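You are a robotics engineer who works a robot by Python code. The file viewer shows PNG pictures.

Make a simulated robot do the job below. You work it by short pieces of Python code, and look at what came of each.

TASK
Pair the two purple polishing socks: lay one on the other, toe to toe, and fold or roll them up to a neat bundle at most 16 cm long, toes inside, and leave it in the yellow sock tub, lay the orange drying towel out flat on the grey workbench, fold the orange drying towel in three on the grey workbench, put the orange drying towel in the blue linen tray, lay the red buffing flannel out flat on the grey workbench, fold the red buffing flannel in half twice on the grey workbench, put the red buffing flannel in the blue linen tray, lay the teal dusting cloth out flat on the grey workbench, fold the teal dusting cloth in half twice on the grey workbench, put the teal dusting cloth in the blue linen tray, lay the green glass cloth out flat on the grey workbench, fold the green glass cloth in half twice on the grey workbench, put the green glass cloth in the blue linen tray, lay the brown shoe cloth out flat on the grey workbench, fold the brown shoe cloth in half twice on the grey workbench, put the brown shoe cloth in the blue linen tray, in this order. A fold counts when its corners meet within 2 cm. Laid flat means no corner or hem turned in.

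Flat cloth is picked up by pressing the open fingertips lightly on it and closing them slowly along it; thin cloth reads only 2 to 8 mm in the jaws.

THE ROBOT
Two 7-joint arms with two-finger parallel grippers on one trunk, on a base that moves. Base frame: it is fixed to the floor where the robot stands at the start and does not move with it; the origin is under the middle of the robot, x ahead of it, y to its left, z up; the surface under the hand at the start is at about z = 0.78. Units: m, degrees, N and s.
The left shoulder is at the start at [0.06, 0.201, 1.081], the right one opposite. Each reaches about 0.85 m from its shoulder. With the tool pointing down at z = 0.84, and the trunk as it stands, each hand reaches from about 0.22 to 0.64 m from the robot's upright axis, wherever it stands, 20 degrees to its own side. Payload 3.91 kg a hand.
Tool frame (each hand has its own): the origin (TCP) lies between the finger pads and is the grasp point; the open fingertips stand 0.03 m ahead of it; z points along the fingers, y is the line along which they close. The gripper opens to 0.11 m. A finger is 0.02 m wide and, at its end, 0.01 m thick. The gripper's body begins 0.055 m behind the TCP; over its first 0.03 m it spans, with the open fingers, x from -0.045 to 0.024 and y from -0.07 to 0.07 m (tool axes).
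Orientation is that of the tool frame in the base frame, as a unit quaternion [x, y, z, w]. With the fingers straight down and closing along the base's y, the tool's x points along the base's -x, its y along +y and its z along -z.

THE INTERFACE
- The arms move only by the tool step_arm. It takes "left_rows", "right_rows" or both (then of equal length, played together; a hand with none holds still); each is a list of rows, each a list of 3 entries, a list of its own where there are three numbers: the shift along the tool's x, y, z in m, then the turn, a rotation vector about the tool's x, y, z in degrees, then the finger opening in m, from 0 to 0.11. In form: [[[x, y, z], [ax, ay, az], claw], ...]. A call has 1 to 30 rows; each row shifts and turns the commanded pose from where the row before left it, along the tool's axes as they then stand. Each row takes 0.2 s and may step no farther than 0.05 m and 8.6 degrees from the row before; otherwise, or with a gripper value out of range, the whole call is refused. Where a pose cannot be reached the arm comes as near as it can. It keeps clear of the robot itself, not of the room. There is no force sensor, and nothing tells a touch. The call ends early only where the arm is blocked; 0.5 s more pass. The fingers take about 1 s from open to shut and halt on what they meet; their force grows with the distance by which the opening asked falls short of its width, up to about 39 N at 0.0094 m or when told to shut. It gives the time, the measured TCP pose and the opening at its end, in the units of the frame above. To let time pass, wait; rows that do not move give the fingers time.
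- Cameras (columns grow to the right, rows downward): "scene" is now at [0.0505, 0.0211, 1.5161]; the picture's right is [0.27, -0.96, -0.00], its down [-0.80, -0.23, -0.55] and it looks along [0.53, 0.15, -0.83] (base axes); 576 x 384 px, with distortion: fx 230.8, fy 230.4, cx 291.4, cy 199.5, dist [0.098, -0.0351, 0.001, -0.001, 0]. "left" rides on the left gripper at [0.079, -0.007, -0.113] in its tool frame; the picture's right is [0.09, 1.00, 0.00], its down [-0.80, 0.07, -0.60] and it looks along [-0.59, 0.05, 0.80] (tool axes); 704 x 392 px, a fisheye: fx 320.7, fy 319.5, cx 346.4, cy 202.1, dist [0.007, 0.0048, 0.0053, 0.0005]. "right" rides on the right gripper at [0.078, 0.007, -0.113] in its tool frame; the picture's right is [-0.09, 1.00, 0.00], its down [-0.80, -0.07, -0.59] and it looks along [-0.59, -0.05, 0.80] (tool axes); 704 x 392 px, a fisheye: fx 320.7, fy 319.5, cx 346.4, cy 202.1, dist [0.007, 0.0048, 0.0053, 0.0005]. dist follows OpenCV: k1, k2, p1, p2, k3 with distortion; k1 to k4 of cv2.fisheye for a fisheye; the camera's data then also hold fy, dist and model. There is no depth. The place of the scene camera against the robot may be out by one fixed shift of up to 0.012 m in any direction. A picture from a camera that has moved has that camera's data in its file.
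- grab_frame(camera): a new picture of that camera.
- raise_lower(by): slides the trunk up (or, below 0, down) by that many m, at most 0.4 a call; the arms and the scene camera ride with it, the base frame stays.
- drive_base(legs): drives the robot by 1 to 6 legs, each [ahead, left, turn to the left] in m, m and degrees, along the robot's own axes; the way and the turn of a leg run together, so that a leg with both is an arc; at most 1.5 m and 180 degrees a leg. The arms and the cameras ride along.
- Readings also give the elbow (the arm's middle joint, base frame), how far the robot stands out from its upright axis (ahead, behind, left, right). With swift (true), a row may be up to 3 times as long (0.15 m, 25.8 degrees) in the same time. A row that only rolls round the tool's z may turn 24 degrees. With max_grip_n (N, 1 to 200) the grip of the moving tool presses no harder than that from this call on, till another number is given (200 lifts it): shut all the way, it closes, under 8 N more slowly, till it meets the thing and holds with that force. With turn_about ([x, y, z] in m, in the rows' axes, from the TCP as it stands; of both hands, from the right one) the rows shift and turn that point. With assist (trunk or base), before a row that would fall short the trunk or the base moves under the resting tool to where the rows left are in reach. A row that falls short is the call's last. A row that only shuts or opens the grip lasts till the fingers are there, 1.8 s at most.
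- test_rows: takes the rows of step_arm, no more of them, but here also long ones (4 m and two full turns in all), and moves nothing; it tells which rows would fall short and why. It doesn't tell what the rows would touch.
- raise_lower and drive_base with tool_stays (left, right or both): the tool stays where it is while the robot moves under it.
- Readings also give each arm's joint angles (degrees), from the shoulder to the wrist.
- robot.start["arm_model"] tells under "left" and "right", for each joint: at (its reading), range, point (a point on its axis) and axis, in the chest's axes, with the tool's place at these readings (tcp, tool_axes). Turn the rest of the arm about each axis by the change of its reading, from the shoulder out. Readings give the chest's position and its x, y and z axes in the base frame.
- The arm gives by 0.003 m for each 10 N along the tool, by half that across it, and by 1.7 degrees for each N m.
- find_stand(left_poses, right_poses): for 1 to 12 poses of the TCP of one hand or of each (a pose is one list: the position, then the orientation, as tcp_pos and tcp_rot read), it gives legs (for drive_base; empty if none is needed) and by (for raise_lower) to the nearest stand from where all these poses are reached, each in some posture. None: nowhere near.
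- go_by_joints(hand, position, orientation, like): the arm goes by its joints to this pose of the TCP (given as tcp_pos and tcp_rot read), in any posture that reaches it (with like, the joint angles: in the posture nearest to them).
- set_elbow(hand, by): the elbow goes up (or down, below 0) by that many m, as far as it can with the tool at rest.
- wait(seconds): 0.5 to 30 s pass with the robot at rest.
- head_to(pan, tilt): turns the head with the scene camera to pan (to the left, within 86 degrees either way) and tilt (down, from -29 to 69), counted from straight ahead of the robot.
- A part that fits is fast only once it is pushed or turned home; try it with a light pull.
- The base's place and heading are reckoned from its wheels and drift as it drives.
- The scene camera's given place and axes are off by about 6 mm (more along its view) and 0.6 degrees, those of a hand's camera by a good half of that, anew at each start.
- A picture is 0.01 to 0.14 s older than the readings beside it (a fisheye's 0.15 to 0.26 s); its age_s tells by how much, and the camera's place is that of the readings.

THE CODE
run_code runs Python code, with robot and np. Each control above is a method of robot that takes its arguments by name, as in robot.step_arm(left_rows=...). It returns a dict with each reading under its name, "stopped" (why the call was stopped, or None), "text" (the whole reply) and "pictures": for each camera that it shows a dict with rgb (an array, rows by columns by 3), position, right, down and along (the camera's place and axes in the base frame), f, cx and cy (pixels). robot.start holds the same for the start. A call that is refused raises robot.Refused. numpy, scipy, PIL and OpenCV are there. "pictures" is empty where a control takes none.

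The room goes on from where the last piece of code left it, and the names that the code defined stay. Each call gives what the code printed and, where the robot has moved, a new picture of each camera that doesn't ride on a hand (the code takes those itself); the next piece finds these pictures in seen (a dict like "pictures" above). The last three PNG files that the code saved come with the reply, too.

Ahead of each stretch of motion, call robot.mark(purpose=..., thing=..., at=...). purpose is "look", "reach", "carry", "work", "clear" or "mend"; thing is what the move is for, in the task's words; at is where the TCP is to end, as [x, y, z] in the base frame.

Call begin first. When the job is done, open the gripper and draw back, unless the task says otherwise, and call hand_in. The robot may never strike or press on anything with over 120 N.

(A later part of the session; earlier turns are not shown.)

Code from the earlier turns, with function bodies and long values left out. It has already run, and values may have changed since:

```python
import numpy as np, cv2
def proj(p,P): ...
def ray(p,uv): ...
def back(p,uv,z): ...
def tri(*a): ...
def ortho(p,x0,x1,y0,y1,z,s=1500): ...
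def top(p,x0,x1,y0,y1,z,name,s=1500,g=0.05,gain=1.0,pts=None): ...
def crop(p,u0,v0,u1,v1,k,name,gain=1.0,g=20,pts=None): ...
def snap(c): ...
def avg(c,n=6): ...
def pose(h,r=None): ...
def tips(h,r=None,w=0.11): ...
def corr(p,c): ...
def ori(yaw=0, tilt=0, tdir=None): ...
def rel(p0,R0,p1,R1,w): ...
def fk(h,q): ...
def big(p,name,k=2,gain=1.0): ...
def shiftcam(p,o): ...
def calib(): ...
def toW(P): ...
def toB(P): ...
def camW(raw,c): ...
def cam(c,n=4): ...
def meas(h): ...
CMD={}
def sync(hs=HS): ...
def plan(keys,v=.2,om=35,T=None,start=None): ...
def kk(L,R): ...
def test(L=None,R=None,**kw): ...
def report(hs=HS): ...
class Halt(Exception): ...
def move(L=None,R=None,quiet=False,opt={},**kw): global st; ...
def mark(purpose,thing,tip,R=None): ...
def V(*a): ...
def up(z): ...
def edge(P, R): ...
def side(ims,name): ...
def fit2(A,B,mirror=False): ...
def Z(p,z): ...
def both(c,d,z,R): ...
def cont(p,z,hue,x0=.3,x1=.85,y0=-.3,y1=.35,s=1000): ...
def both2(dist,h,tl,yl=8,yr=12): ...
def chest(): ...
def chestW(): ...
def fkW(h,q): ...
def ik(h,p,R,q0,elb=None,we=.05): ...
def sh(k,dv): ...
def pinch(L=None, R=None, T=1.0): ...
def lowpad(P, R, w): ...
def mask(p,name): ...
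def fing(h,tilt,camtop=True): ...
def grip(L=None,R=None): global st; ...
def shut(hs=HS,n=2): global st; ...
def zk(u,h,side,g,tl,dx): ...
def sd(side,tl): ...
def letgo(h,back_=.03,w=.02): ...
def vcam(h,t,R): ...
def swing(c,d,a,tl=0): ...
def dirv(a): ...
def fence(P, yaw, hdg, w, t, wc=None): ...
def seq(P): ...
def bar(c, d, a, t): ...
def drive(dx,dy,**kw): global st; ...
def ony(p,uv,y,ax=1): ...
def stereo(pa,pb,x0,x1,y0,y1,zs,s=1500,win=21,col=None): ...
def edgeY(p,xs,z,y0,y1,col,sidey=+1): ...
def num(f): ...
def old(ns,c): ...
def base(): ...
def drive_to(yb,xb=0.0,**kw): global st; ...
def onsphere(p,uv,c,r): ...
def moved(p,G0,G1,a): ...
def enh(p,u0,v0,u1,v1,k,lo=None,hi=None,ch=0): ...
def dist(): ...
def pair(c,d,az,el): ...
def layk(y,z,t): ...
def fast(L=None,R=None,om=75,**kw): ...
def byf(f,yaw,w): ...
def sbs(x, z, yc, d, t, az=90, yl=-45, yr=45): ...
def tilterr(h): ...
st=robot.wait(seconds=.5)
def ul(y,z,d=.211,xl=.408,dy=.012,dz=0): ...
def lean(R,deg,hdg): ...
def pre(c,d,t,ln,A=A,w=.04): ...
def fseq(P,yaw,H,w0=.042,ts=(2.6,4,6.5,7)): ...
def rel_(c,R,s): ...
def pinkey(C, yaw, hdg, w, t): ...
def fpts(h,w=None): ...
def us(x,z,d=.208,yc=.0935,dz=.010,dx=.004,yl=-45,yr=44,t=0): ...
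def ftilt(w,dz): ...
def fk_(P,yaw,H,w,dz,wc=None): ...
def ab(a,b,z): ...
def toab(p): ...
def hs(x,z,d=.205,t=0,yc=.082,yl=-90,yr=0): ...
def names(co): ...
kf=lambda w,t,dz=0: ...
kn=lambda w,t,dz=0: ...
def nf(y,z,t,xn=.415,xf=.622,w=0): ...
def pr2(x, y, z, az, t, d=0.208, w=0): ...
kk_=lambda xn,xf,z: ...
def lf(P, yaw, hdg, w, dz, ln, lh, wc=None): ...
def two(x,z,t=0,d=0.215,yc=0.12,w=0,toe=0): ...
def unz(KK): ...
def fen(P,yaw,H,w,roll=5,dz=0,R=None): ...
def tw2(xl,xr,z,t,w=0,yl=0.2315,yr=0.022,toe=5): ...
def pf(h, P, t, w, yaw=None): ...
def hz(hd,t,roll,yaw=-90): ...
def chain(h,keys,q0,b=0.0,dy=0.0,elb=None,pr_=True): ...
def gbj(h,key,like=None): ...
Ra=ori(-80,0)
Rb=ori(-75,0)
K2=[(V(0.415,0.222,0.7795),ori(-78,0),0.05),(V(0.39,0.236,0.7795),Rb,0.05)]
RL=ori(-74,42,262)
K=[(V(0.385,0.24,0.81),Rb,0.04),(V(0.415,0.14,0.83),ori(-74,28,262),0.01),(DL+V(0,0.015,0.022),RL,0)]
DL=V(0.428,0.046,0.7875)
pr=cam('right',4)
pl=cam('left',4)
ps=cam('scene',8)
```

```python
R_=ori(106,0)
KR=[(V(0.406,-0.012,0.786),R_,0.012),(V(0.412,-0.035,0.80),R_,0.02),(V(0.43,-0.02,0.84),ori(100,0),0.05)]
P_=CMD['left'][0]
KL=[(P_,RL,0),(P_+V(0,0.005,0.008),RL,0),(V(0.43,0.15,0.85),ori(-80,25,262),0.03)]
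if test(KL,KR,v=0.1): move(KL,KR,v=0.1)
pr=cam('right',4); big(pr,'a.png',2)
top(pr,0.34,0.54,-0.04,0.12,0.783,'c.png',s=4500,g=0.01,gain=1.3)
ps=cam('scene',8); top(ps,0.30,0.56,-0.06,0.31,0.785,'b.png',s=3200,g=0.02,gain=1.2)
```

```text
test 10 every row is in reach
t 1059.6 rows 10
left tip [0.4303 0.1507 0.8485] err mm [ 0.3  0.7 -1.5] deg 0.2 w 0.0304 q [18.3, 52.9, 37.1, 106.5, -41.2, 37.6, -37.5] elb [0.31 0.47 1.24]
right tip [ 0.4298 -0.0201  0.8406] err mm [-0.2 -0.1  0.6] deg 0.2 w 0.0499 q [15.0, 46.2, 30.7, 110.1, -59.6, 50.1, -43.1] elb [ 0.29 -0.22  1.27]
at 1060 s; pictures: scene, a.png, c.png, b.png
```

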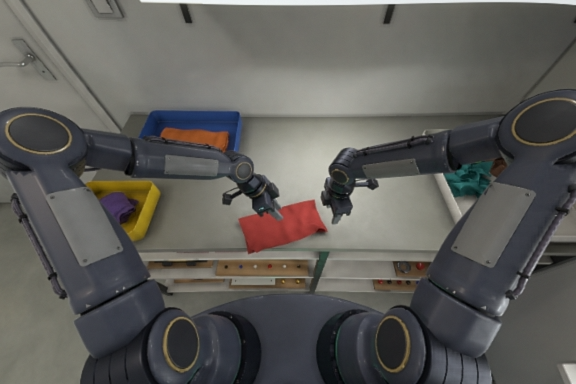

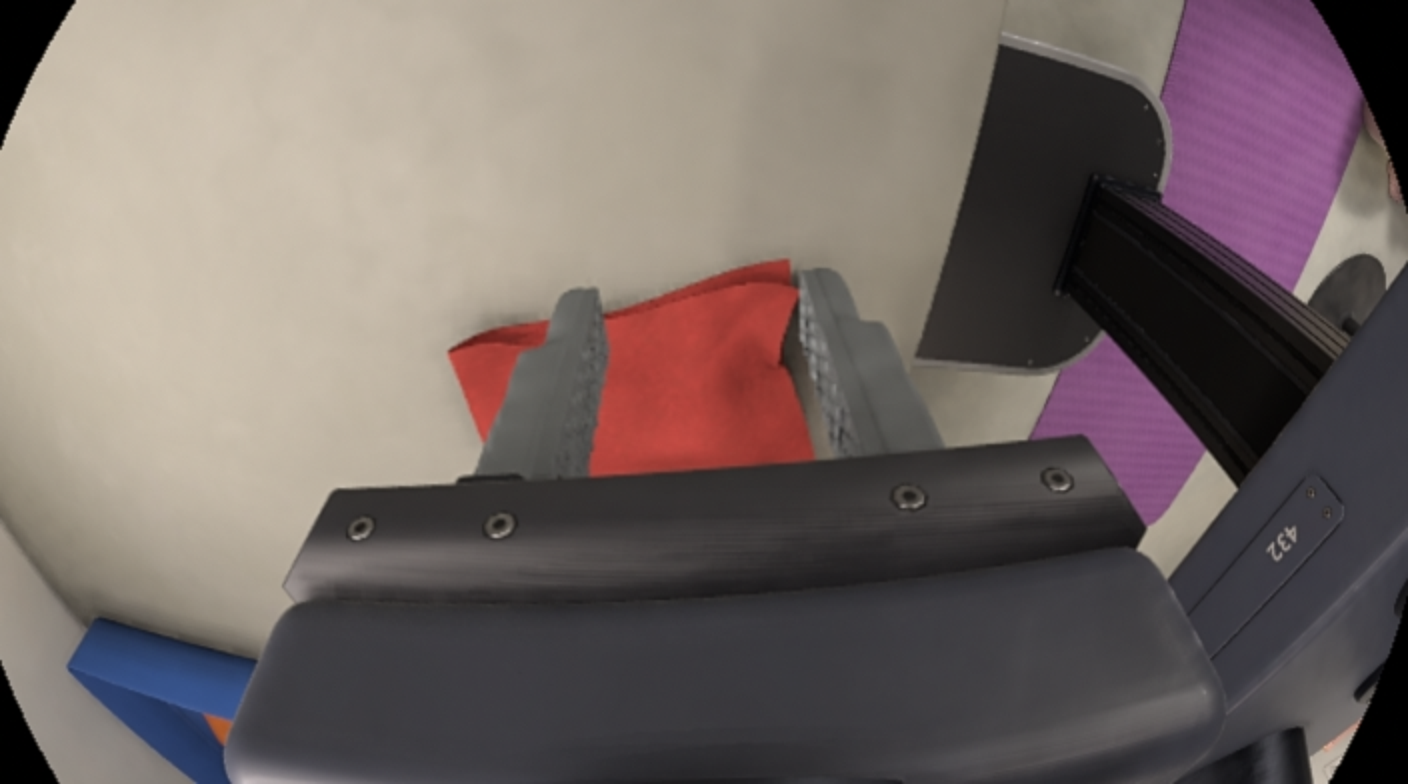

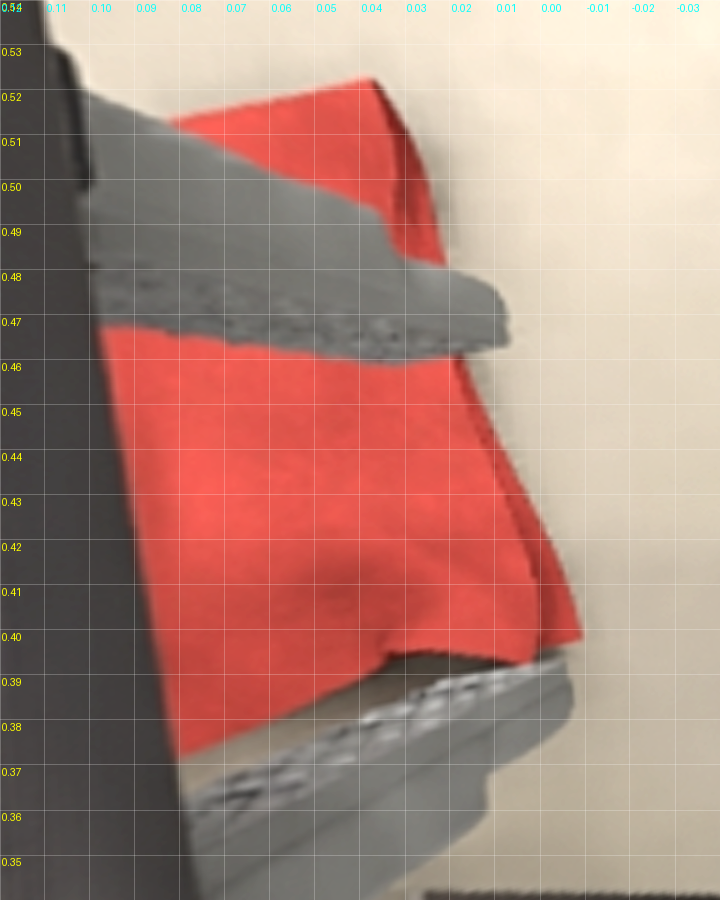

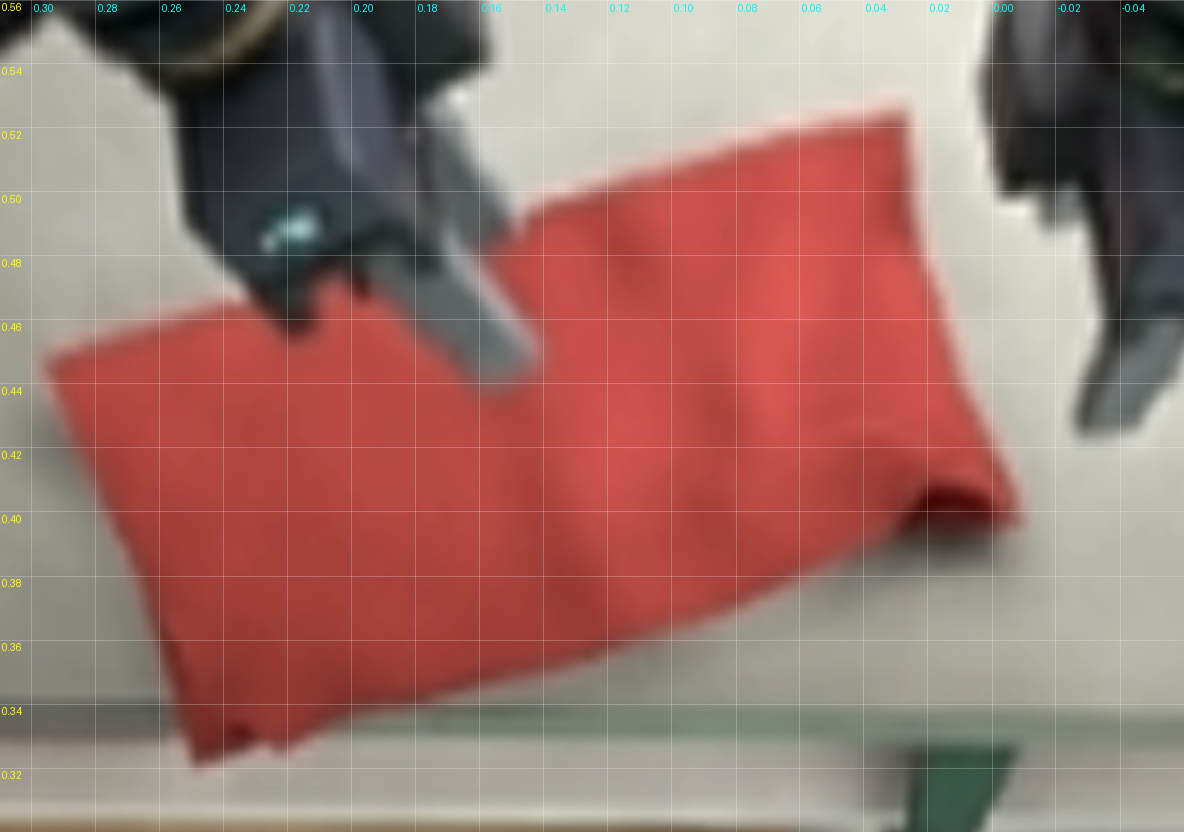

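```python
mark('reach','red buffing flannel',V(0.338,0.232,0.783),hz(14,72,0))
drive_to(0.17,xb=-0.165); sync()
KL=[(V(0.275,0.21,0.85),ori(-80,35,330),0.035),(V(0.28,0.215,0.82),ori(-78,58,5),0.04),(V(0.293,0.221,0.79),hz(14,72,0),0.04)]
KR=[(V(0.32,0.07,0.86),ori(75,0),0.045),(V(0.39,0.18,0.86),ori(42,0),0.04),(V(0.428,0.27,0.825),ori(17,3,287),0.038)]
print(test(KL,KR,v=0.2,om=50))
```

```text
stopped None t 1061.3 base [-0.1582  0.1697  0.5   ]
left tip [0.2738 0.1985 0.8491] err mm [ 0.3  0.7 -1.5] deg 0.2 w 0.0304 q [18.3, 53.0, 37.2, 106.4, -41.1, 37.7, -37.5] elb [0.16 0.52 1.24]
right tip [0.2737 0.0295 0.8409] err mm [-0.2 -0.1  0.6] deg 0.2 w 0.0499 q [15.0, 46.2, 30.8, 110.2, -59.6, 50.1, -43.2] elb [ 0.14 -0.17  1.28]
test 14 every row is in reach
True
at 1061 s; pictures: scene
```

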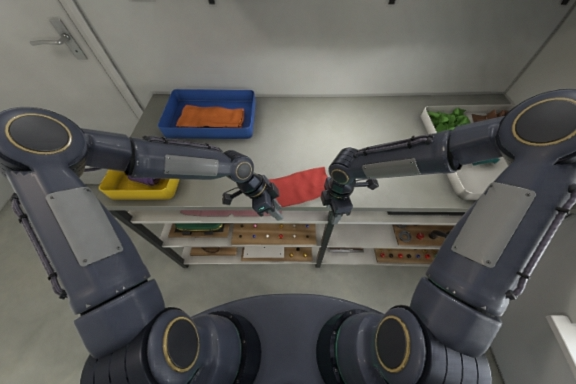

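```python
move(KL,KR,v=0.2,om=50)
pl=cam('left',4); big(pl,'a.png',2)
pr=cam('right',4); big(pr,'b.png',2)
top(pr,0.30,0.50,0.18,0.34,0.784,'c.png',s=4500,g=0.01,gain=1.3)
```

```text
t 1067.6 rows 14
left tip [0.2931 0.2209 0.7911] err mm [ 0.1 -0.1  1.1] deg 0.1 w 0.0407 q [-27.8, 88.1, 4.8, 116.9, 47.4, -98.5, -94.9] elb [0.2  0.23 1.14]
right tip [0.4267 0.2691 0.8244] err mm [-1.3 -0.9 -0.6] deg 0.4 w 0.0377 q [-23.0, 82.4, 17.2, 42.3, -40.4, 71.9, 28.3] elb [0.21 0.08 1.17]
at 1068 s; pictures: scene, a.png, b.png, c.png
```

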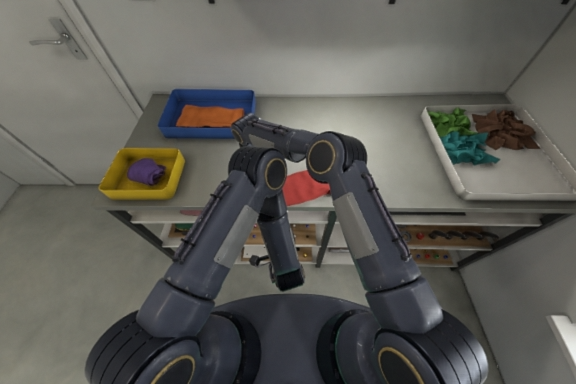

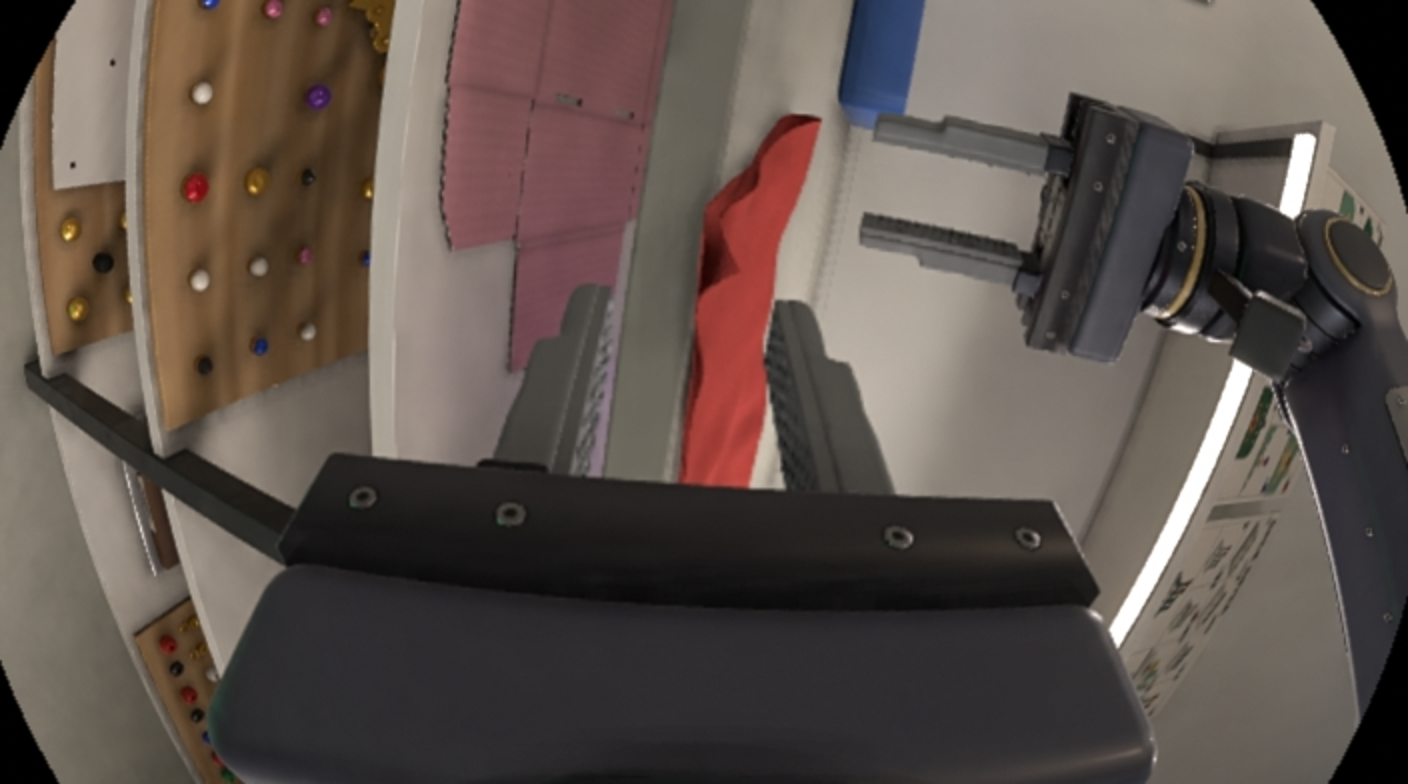

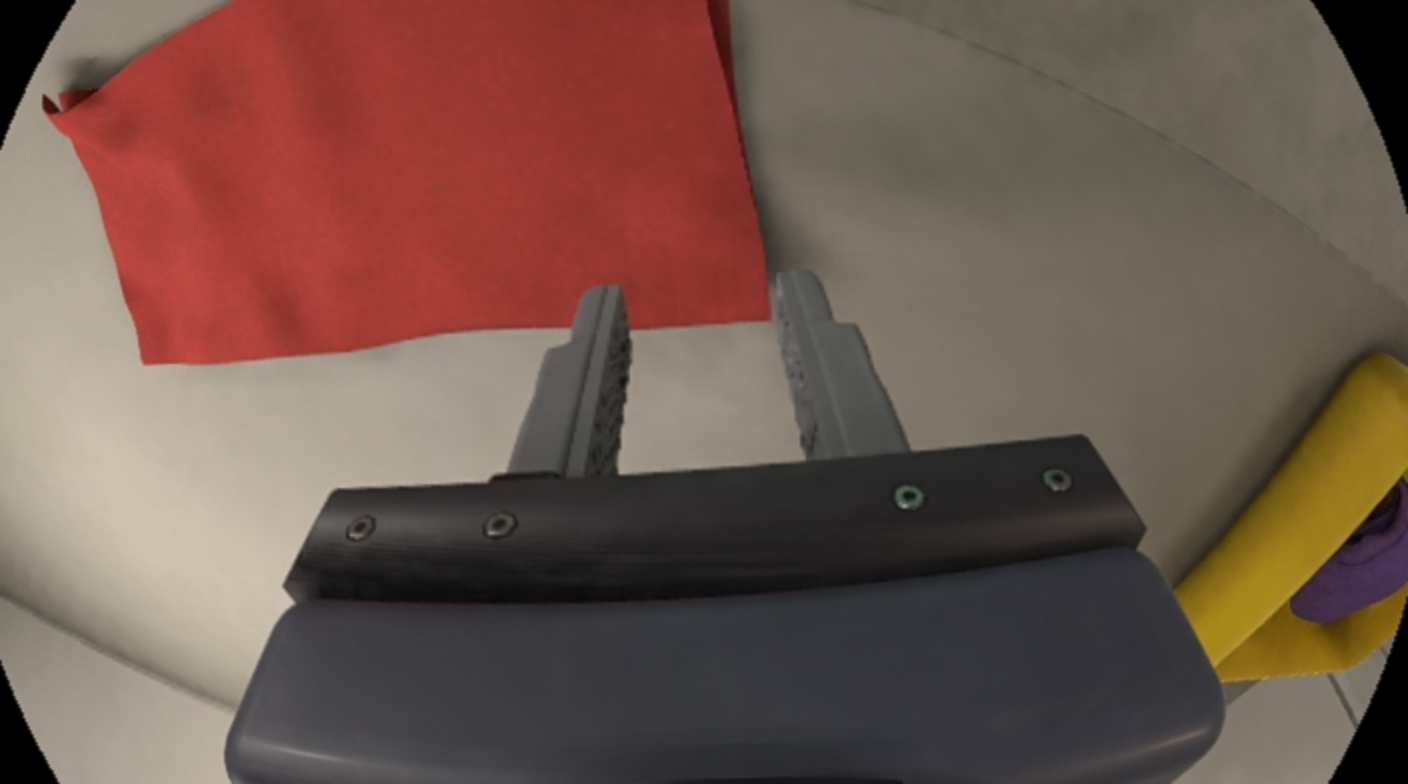

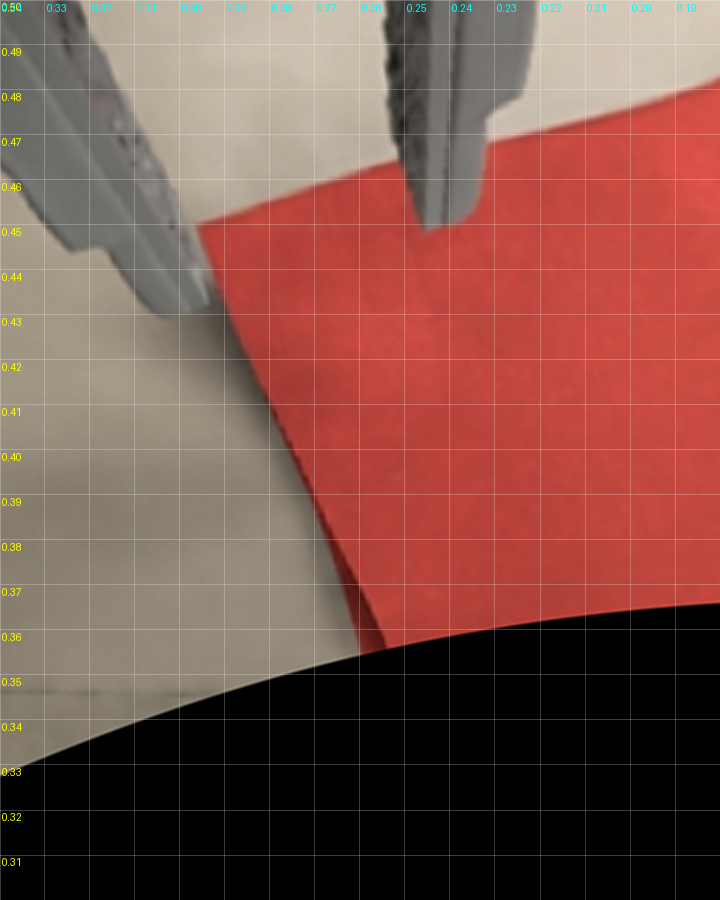

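```python
print(st["left joints allow a turn about the tool's z of"], st["right joints allow a turn about the tool's z of"])
crop(pl,320,45,430,200,7,'a.png',gain=1.3)
ps=cam('scene',8); big(ps,'b.png',2)
path=[(V(0.338,0.232,0.783),0),(V(0.342,0.22,0.82),20),(V(0.35,0.18,0.86),55),(V(0.362,0.125,0.87),90),(V(0.378,0.07,0.85),120),(V(0.40,0.025,0.80),145)]
pathR=[V(0.43,0.262,0.79),V(0.435,0.25,0.82),V(0.447,0.21,0.86),V(0.46,0.16,0.87),V(0.477,0.105,0.85),V(0.492,0.058,0.80)]
for off in [0,-180]:
    KL=[(V(0.293,0.221,0.79),hz(14,72,off/2),0.04),(V(0.293,0.221,0.79),hz(14,72,off),0.04)]+[(P,hz(14,72,r+off),0) for P,r in path]
    KR=[CMD['right']]*2+[(P,ori(17,t,107),0) for P,t in zip(pathR,[0,3,12,22,30,35])]
    test(KL,KR,v=0.2,om=40)
```

```text
[10.0, -290.0] [70.0, -200.0]
test 28 left hand would fall short: row 18, 19, 20, 21, 22, 23, 24, 25, 26, 27, 28 (row 18: joint 7 at its end (1 is at the shoulder); short by 0.011 m and 6.0 degrees; another posture of the arm reaches the last pose; with assist the robot looks for a place from which the rows are in reach)
test 55 every row is in reach
at 1068 s; pictures: scene, a.png, b.png
```

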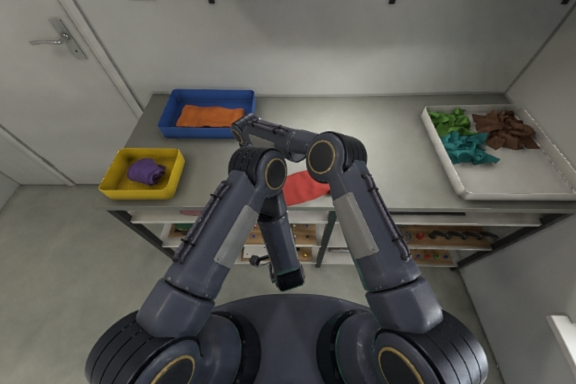

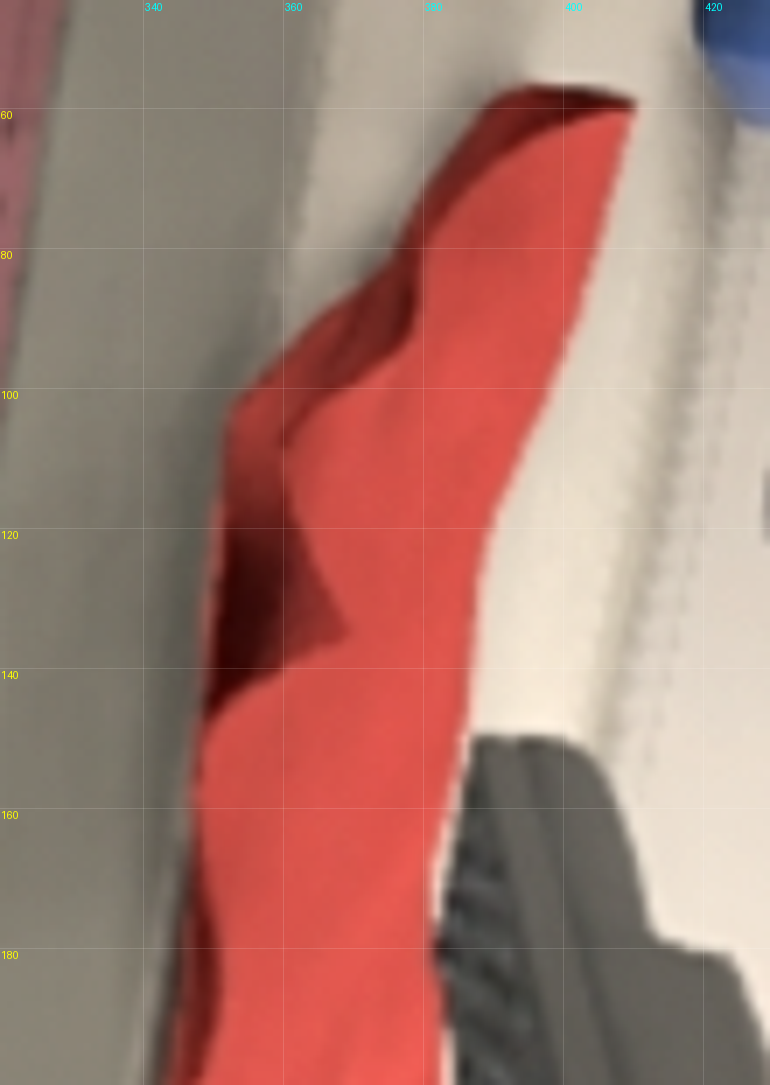

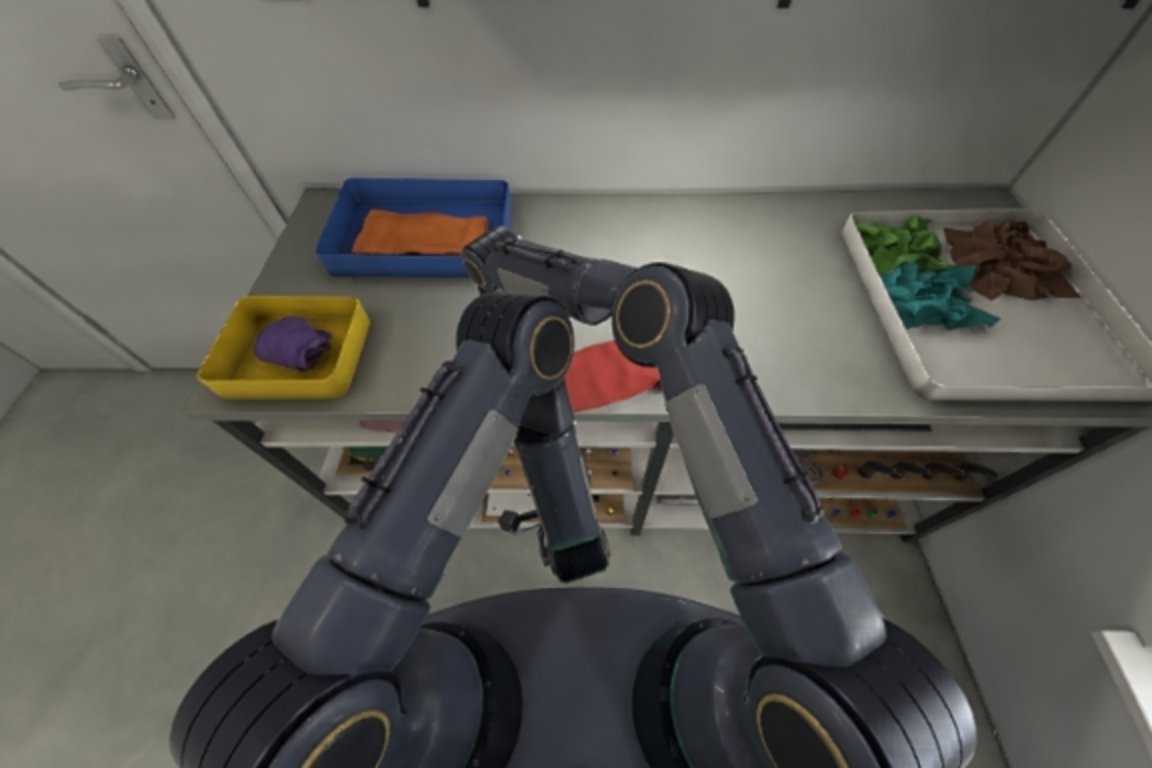

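```python
def onplane(p,uv,P0,n):
    o=np.array(p['position']); d=back(p,uv,o[2]-0.05)-o
    if d@np.array(p['along'])<0: d=-d
    return o+d*((np.array(P0)-o)@n)/(d@n)
for nme,uv in [('low corner',(352,103)),('top corner',(360,108)),('apex',(369,135)),('end',(349,148))]:
    print(nme,onplane(pl,uv,V(0.322,0.25,0.78),dirv(16)).round(4))
print('crease',tri((pl,(410,60)),(pr,(385,160))))
PR_=V(0.4305,0.2585,0.7795)
k0=fen(PR_,20,290,0.038,roll=4)
KL=[(V(0.293,0.221,0.79),hz(14,72,-90),0.04),(V(0.297,0.222,0.788),hz(14,72,-180),0.04)]
KR=[(k0[0]+V(0,0,0.035),k0[1],0.038),(k0[0]+V(0,0,0.022),k0[1],0.038)]
fast(KL,KR,om=100)
pl=cam('left',4); big(pl,'a.png',2)
pr=cam('right',4); top(pr,0.33,0.50,0.20,0.34,0.784,'c.png',s=4500,g=0.01,gain=1.3)
```

```text
low corner [0.3222 0.2493 0.7805]
top corner [0.3228 0.2472 0.7856]
apex [0.3273 0.2316 0.793 ]
end [0.3306 0.22   0.7814]
crease (array([0.4429, 0.2918, 0.7974]), [0.0018, 0.0018])
test 11 every row is in reach
t 1070.3 rows 11
left tip [0.2974 0.2211 0.7885] err mm [ 0.4 -0.9  0.5] deg 0.3 w 0.0407 q [-22.5, 88.7, 8.1, 116.3, 43.2, -101.5, 81.2] elb [0.21 0.25 1.13]
right tip [0.4255 0.2767 0.8005] err mm [1.4 0.4 0.3] deg 0.2 w 0.0377 q [-23.4, 85.5, 16.8, 41.0, -41.4, 70.4, 26.6] elb [0.22 0.08 1.15]
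at 1070 s; pictures: scene, a.png, c.png
```

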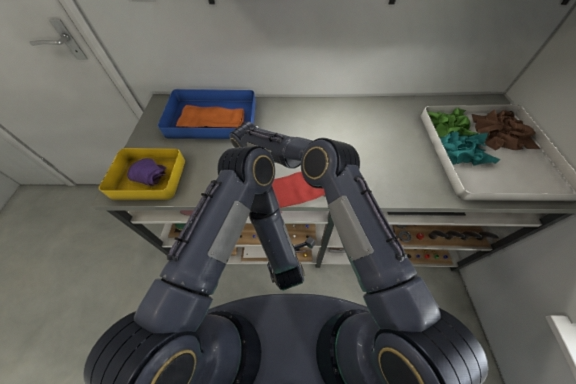

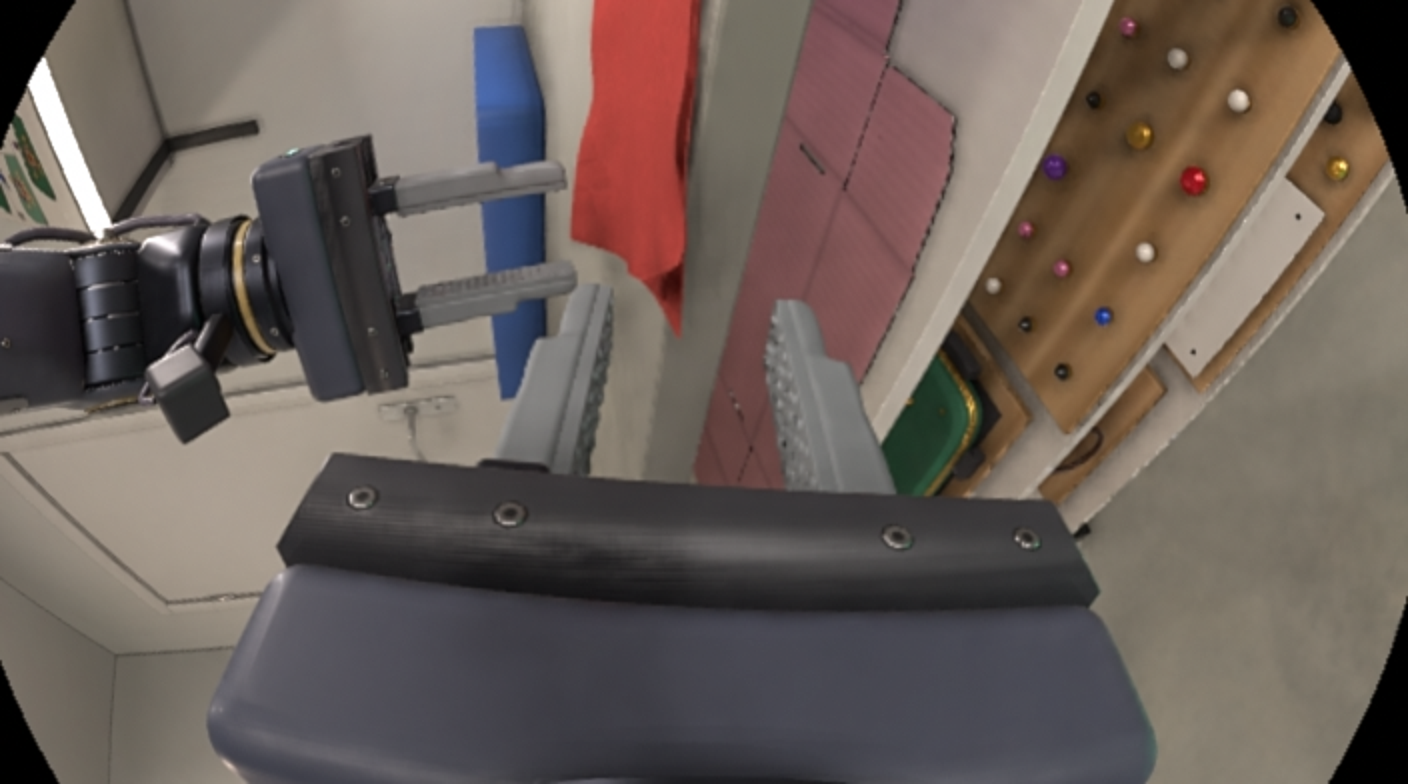

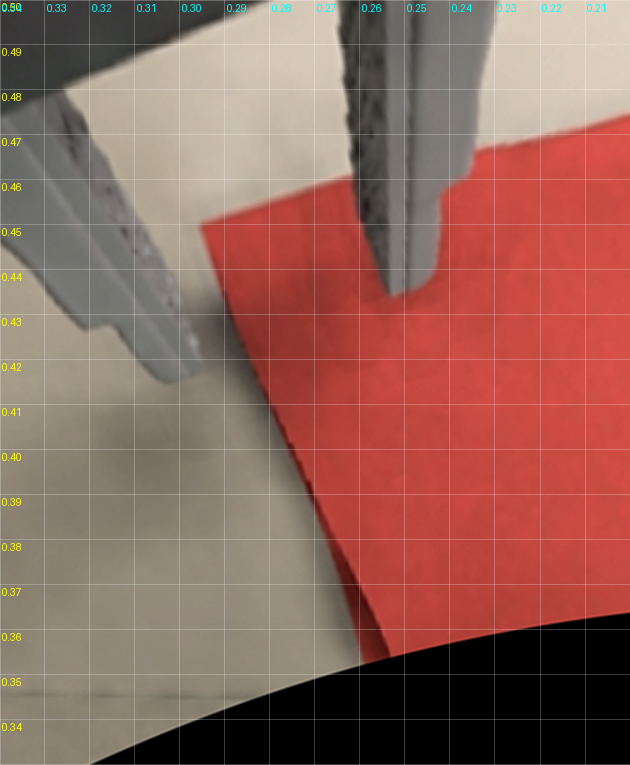

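```python
print(proj(pl,V(0.3222,0.2493,0.7805)))
Rc=hz(14,72,-180); CL=V(0.3385,0.2335,0.7815)
PR_=V(0.4226,0.2557,0.7795); k0=fen(PR_,20,290,0.038,roll=4)
move([(CL+V(-0.012,-0.003,0.003),Rc,0.036),(CL,Rc,0.03)],[(k0[0]+V(0,0,0.022),k0[1],0.038)]*2,v=0.07,quiet=True)
move([(CL,Rc,0)],None,T=[0.8])
move(None,[k0],v=0.05,quiet=True)
move(None,[fen(PR_,20,290,0.02,roll=4),fen(PR_,20,290,0,roll=4,dz=0.0015)],T=[0.6,0.8])
pl=cam('left',4); crop(pl,230,40,420,245,4,'a.png',gain=1.3)
pr=cam('right',4); crop(pr,220,0,480,220,4,'b.png',gain=1.3)
```

```text
[339.6367 167.15  ]
t 1075.8 rows 6
left tip [0.3379 0.2309 0.7842] err mm [-0.6 -2.6  2.7] deg 0.2 w 0.0022 q [-20.1, 86.6, 4.8, 111.9, 39.5, -95.3, 78.1] elb [0.22 0.27 1.14]
t 1079.1 rows 9
right tip [0.4223 0.2567 0.7841] err mm [-0.3  1.   3.1] deg 0.3 w 0.0072 q [-20.6, 84.6, 17.4, 45.6, -43.6, 67.3, 27.3] elb [0.22 0.07 1.15]
at 1079 s; pictures: scene, a.png, b.png
```

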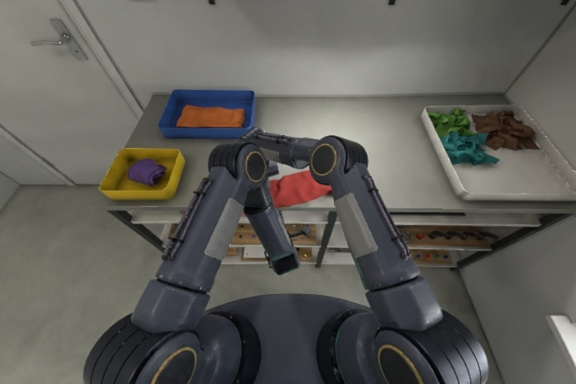

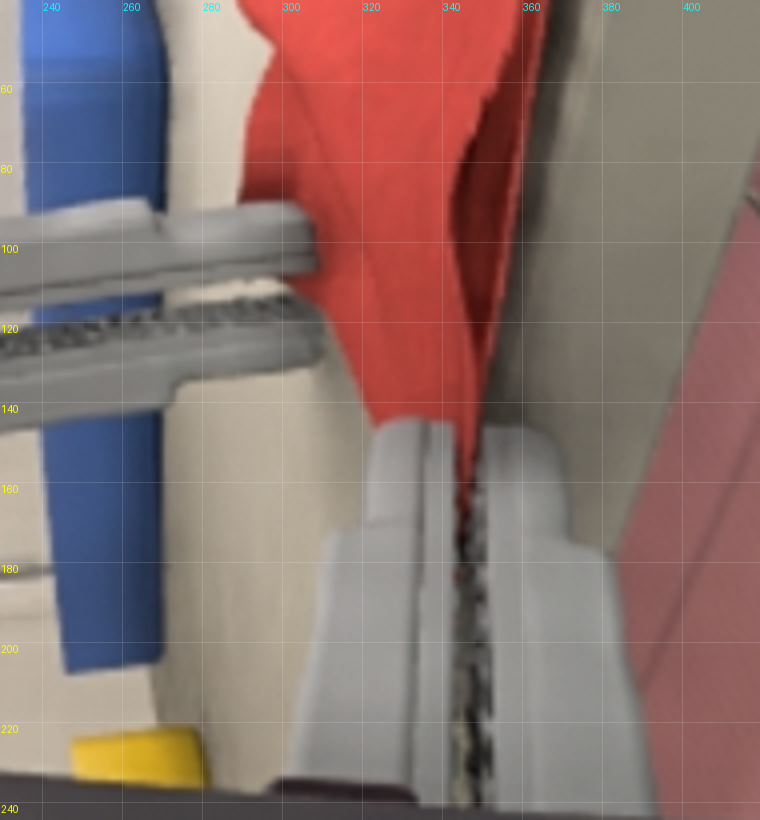

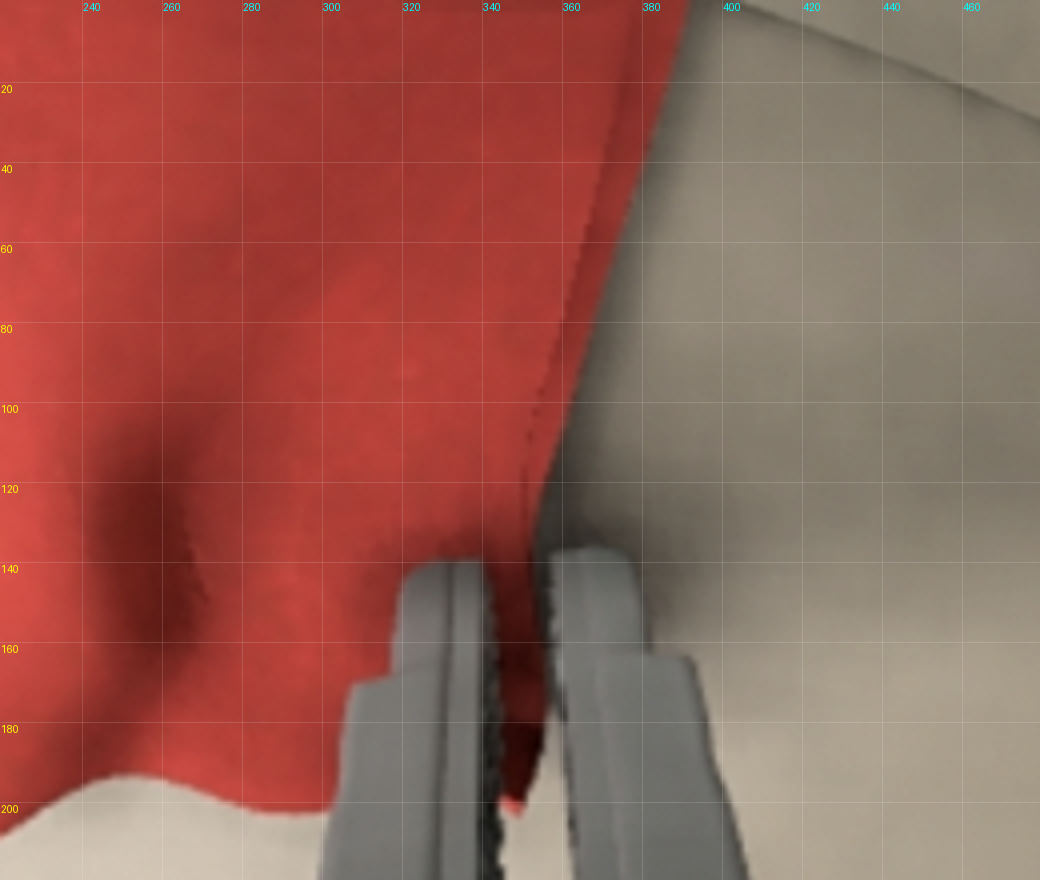

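```python
r=robot.grab_frame(camera='right'); print({k:r[k] for k in r if 'width' in k})
report()
crop(pr,300,110,400,220,9,'b.png',gain=2.0)
big(pl,'a.png',2)
```

```text
{}
left tip [0.3384 0.2311 0.7843] err mm [-0.1 -2.4  2.8] deg 0.2 w 0.0022 q [-20.0, 86.8, 4.6, 111.8, 39.3, -95.1, 78.2] elb [0.22 0.27 1.14]
right tip [0.4223 0.2567 0.7841] err mm [-0.3  1.   3.1] deg 0.3 w 0.0072 q [-20.6, 84.6, 17.4, 45.6, -43.6, 67.3, 27.3] elb [0.22 0.07 1.15]
at 1079 s; pictures: b.png, a.png
```

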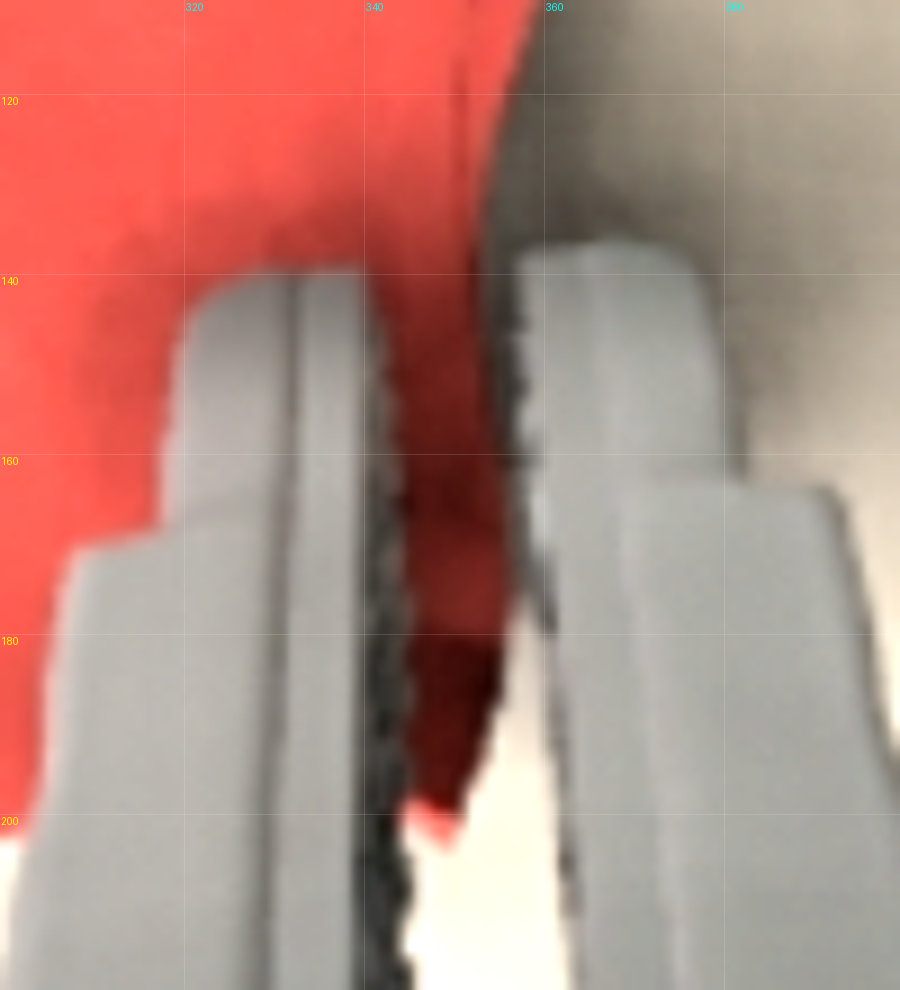

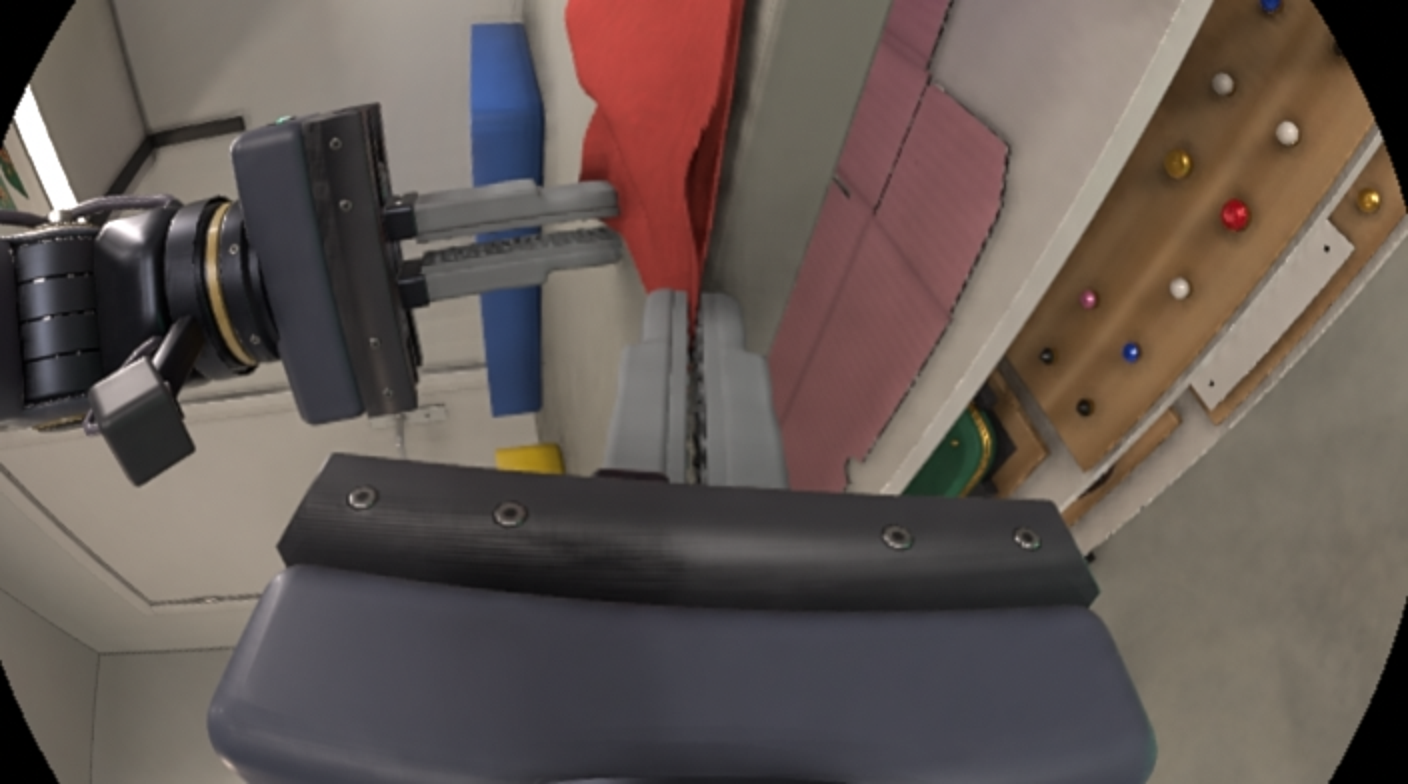

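```python
mark('mend','red buffing flannel',V(0.405,0.255,0.78),ori(17,0))
Rv=ori(18,0)
KR=[(V(0.418,0.270,0.784),Rv,0.022),(V(0.412,0.272,0.805),Rv,0.042),(V(0.408,0.268,0.825),Rv,0.044)]
KL=[(CL,Rc,0),(CL+V(0,0,0.004),Rc,0),(V(0.340,0.229,0.806),hz(14,76,-145),0)]
if test(KL,KR,v=0.06): move(KL,KR,v=0.06)
pl=cam('left',4); big(pl,'a.png',2)
pr=cam('right',4); big(pr,'b.png',2)
```

```text
test 10 every row is in reach
t 1081.7 rows 10
left tip [0.3407 0.2302 0.8064] err mm [0.7 1.2 0.4] deg 0.1 w 0.0022 q [-29.8, 85.5, -2.2, 112.7, 45.9, -92.4, 50.1] elb [0.2  0.22 1.16]
right tip [0.4082 0.2675 0.8237] err mm [ 0.2 -0.5 -1.3] deg 0.4 w 0.0434 q [-20.6, 78.6, 19.2, 51.3, -40.6, 67.1, 30.3] elb [0.21 0.05 1.18]
at 1082 s; pictures: scene, a.png, b.png
```

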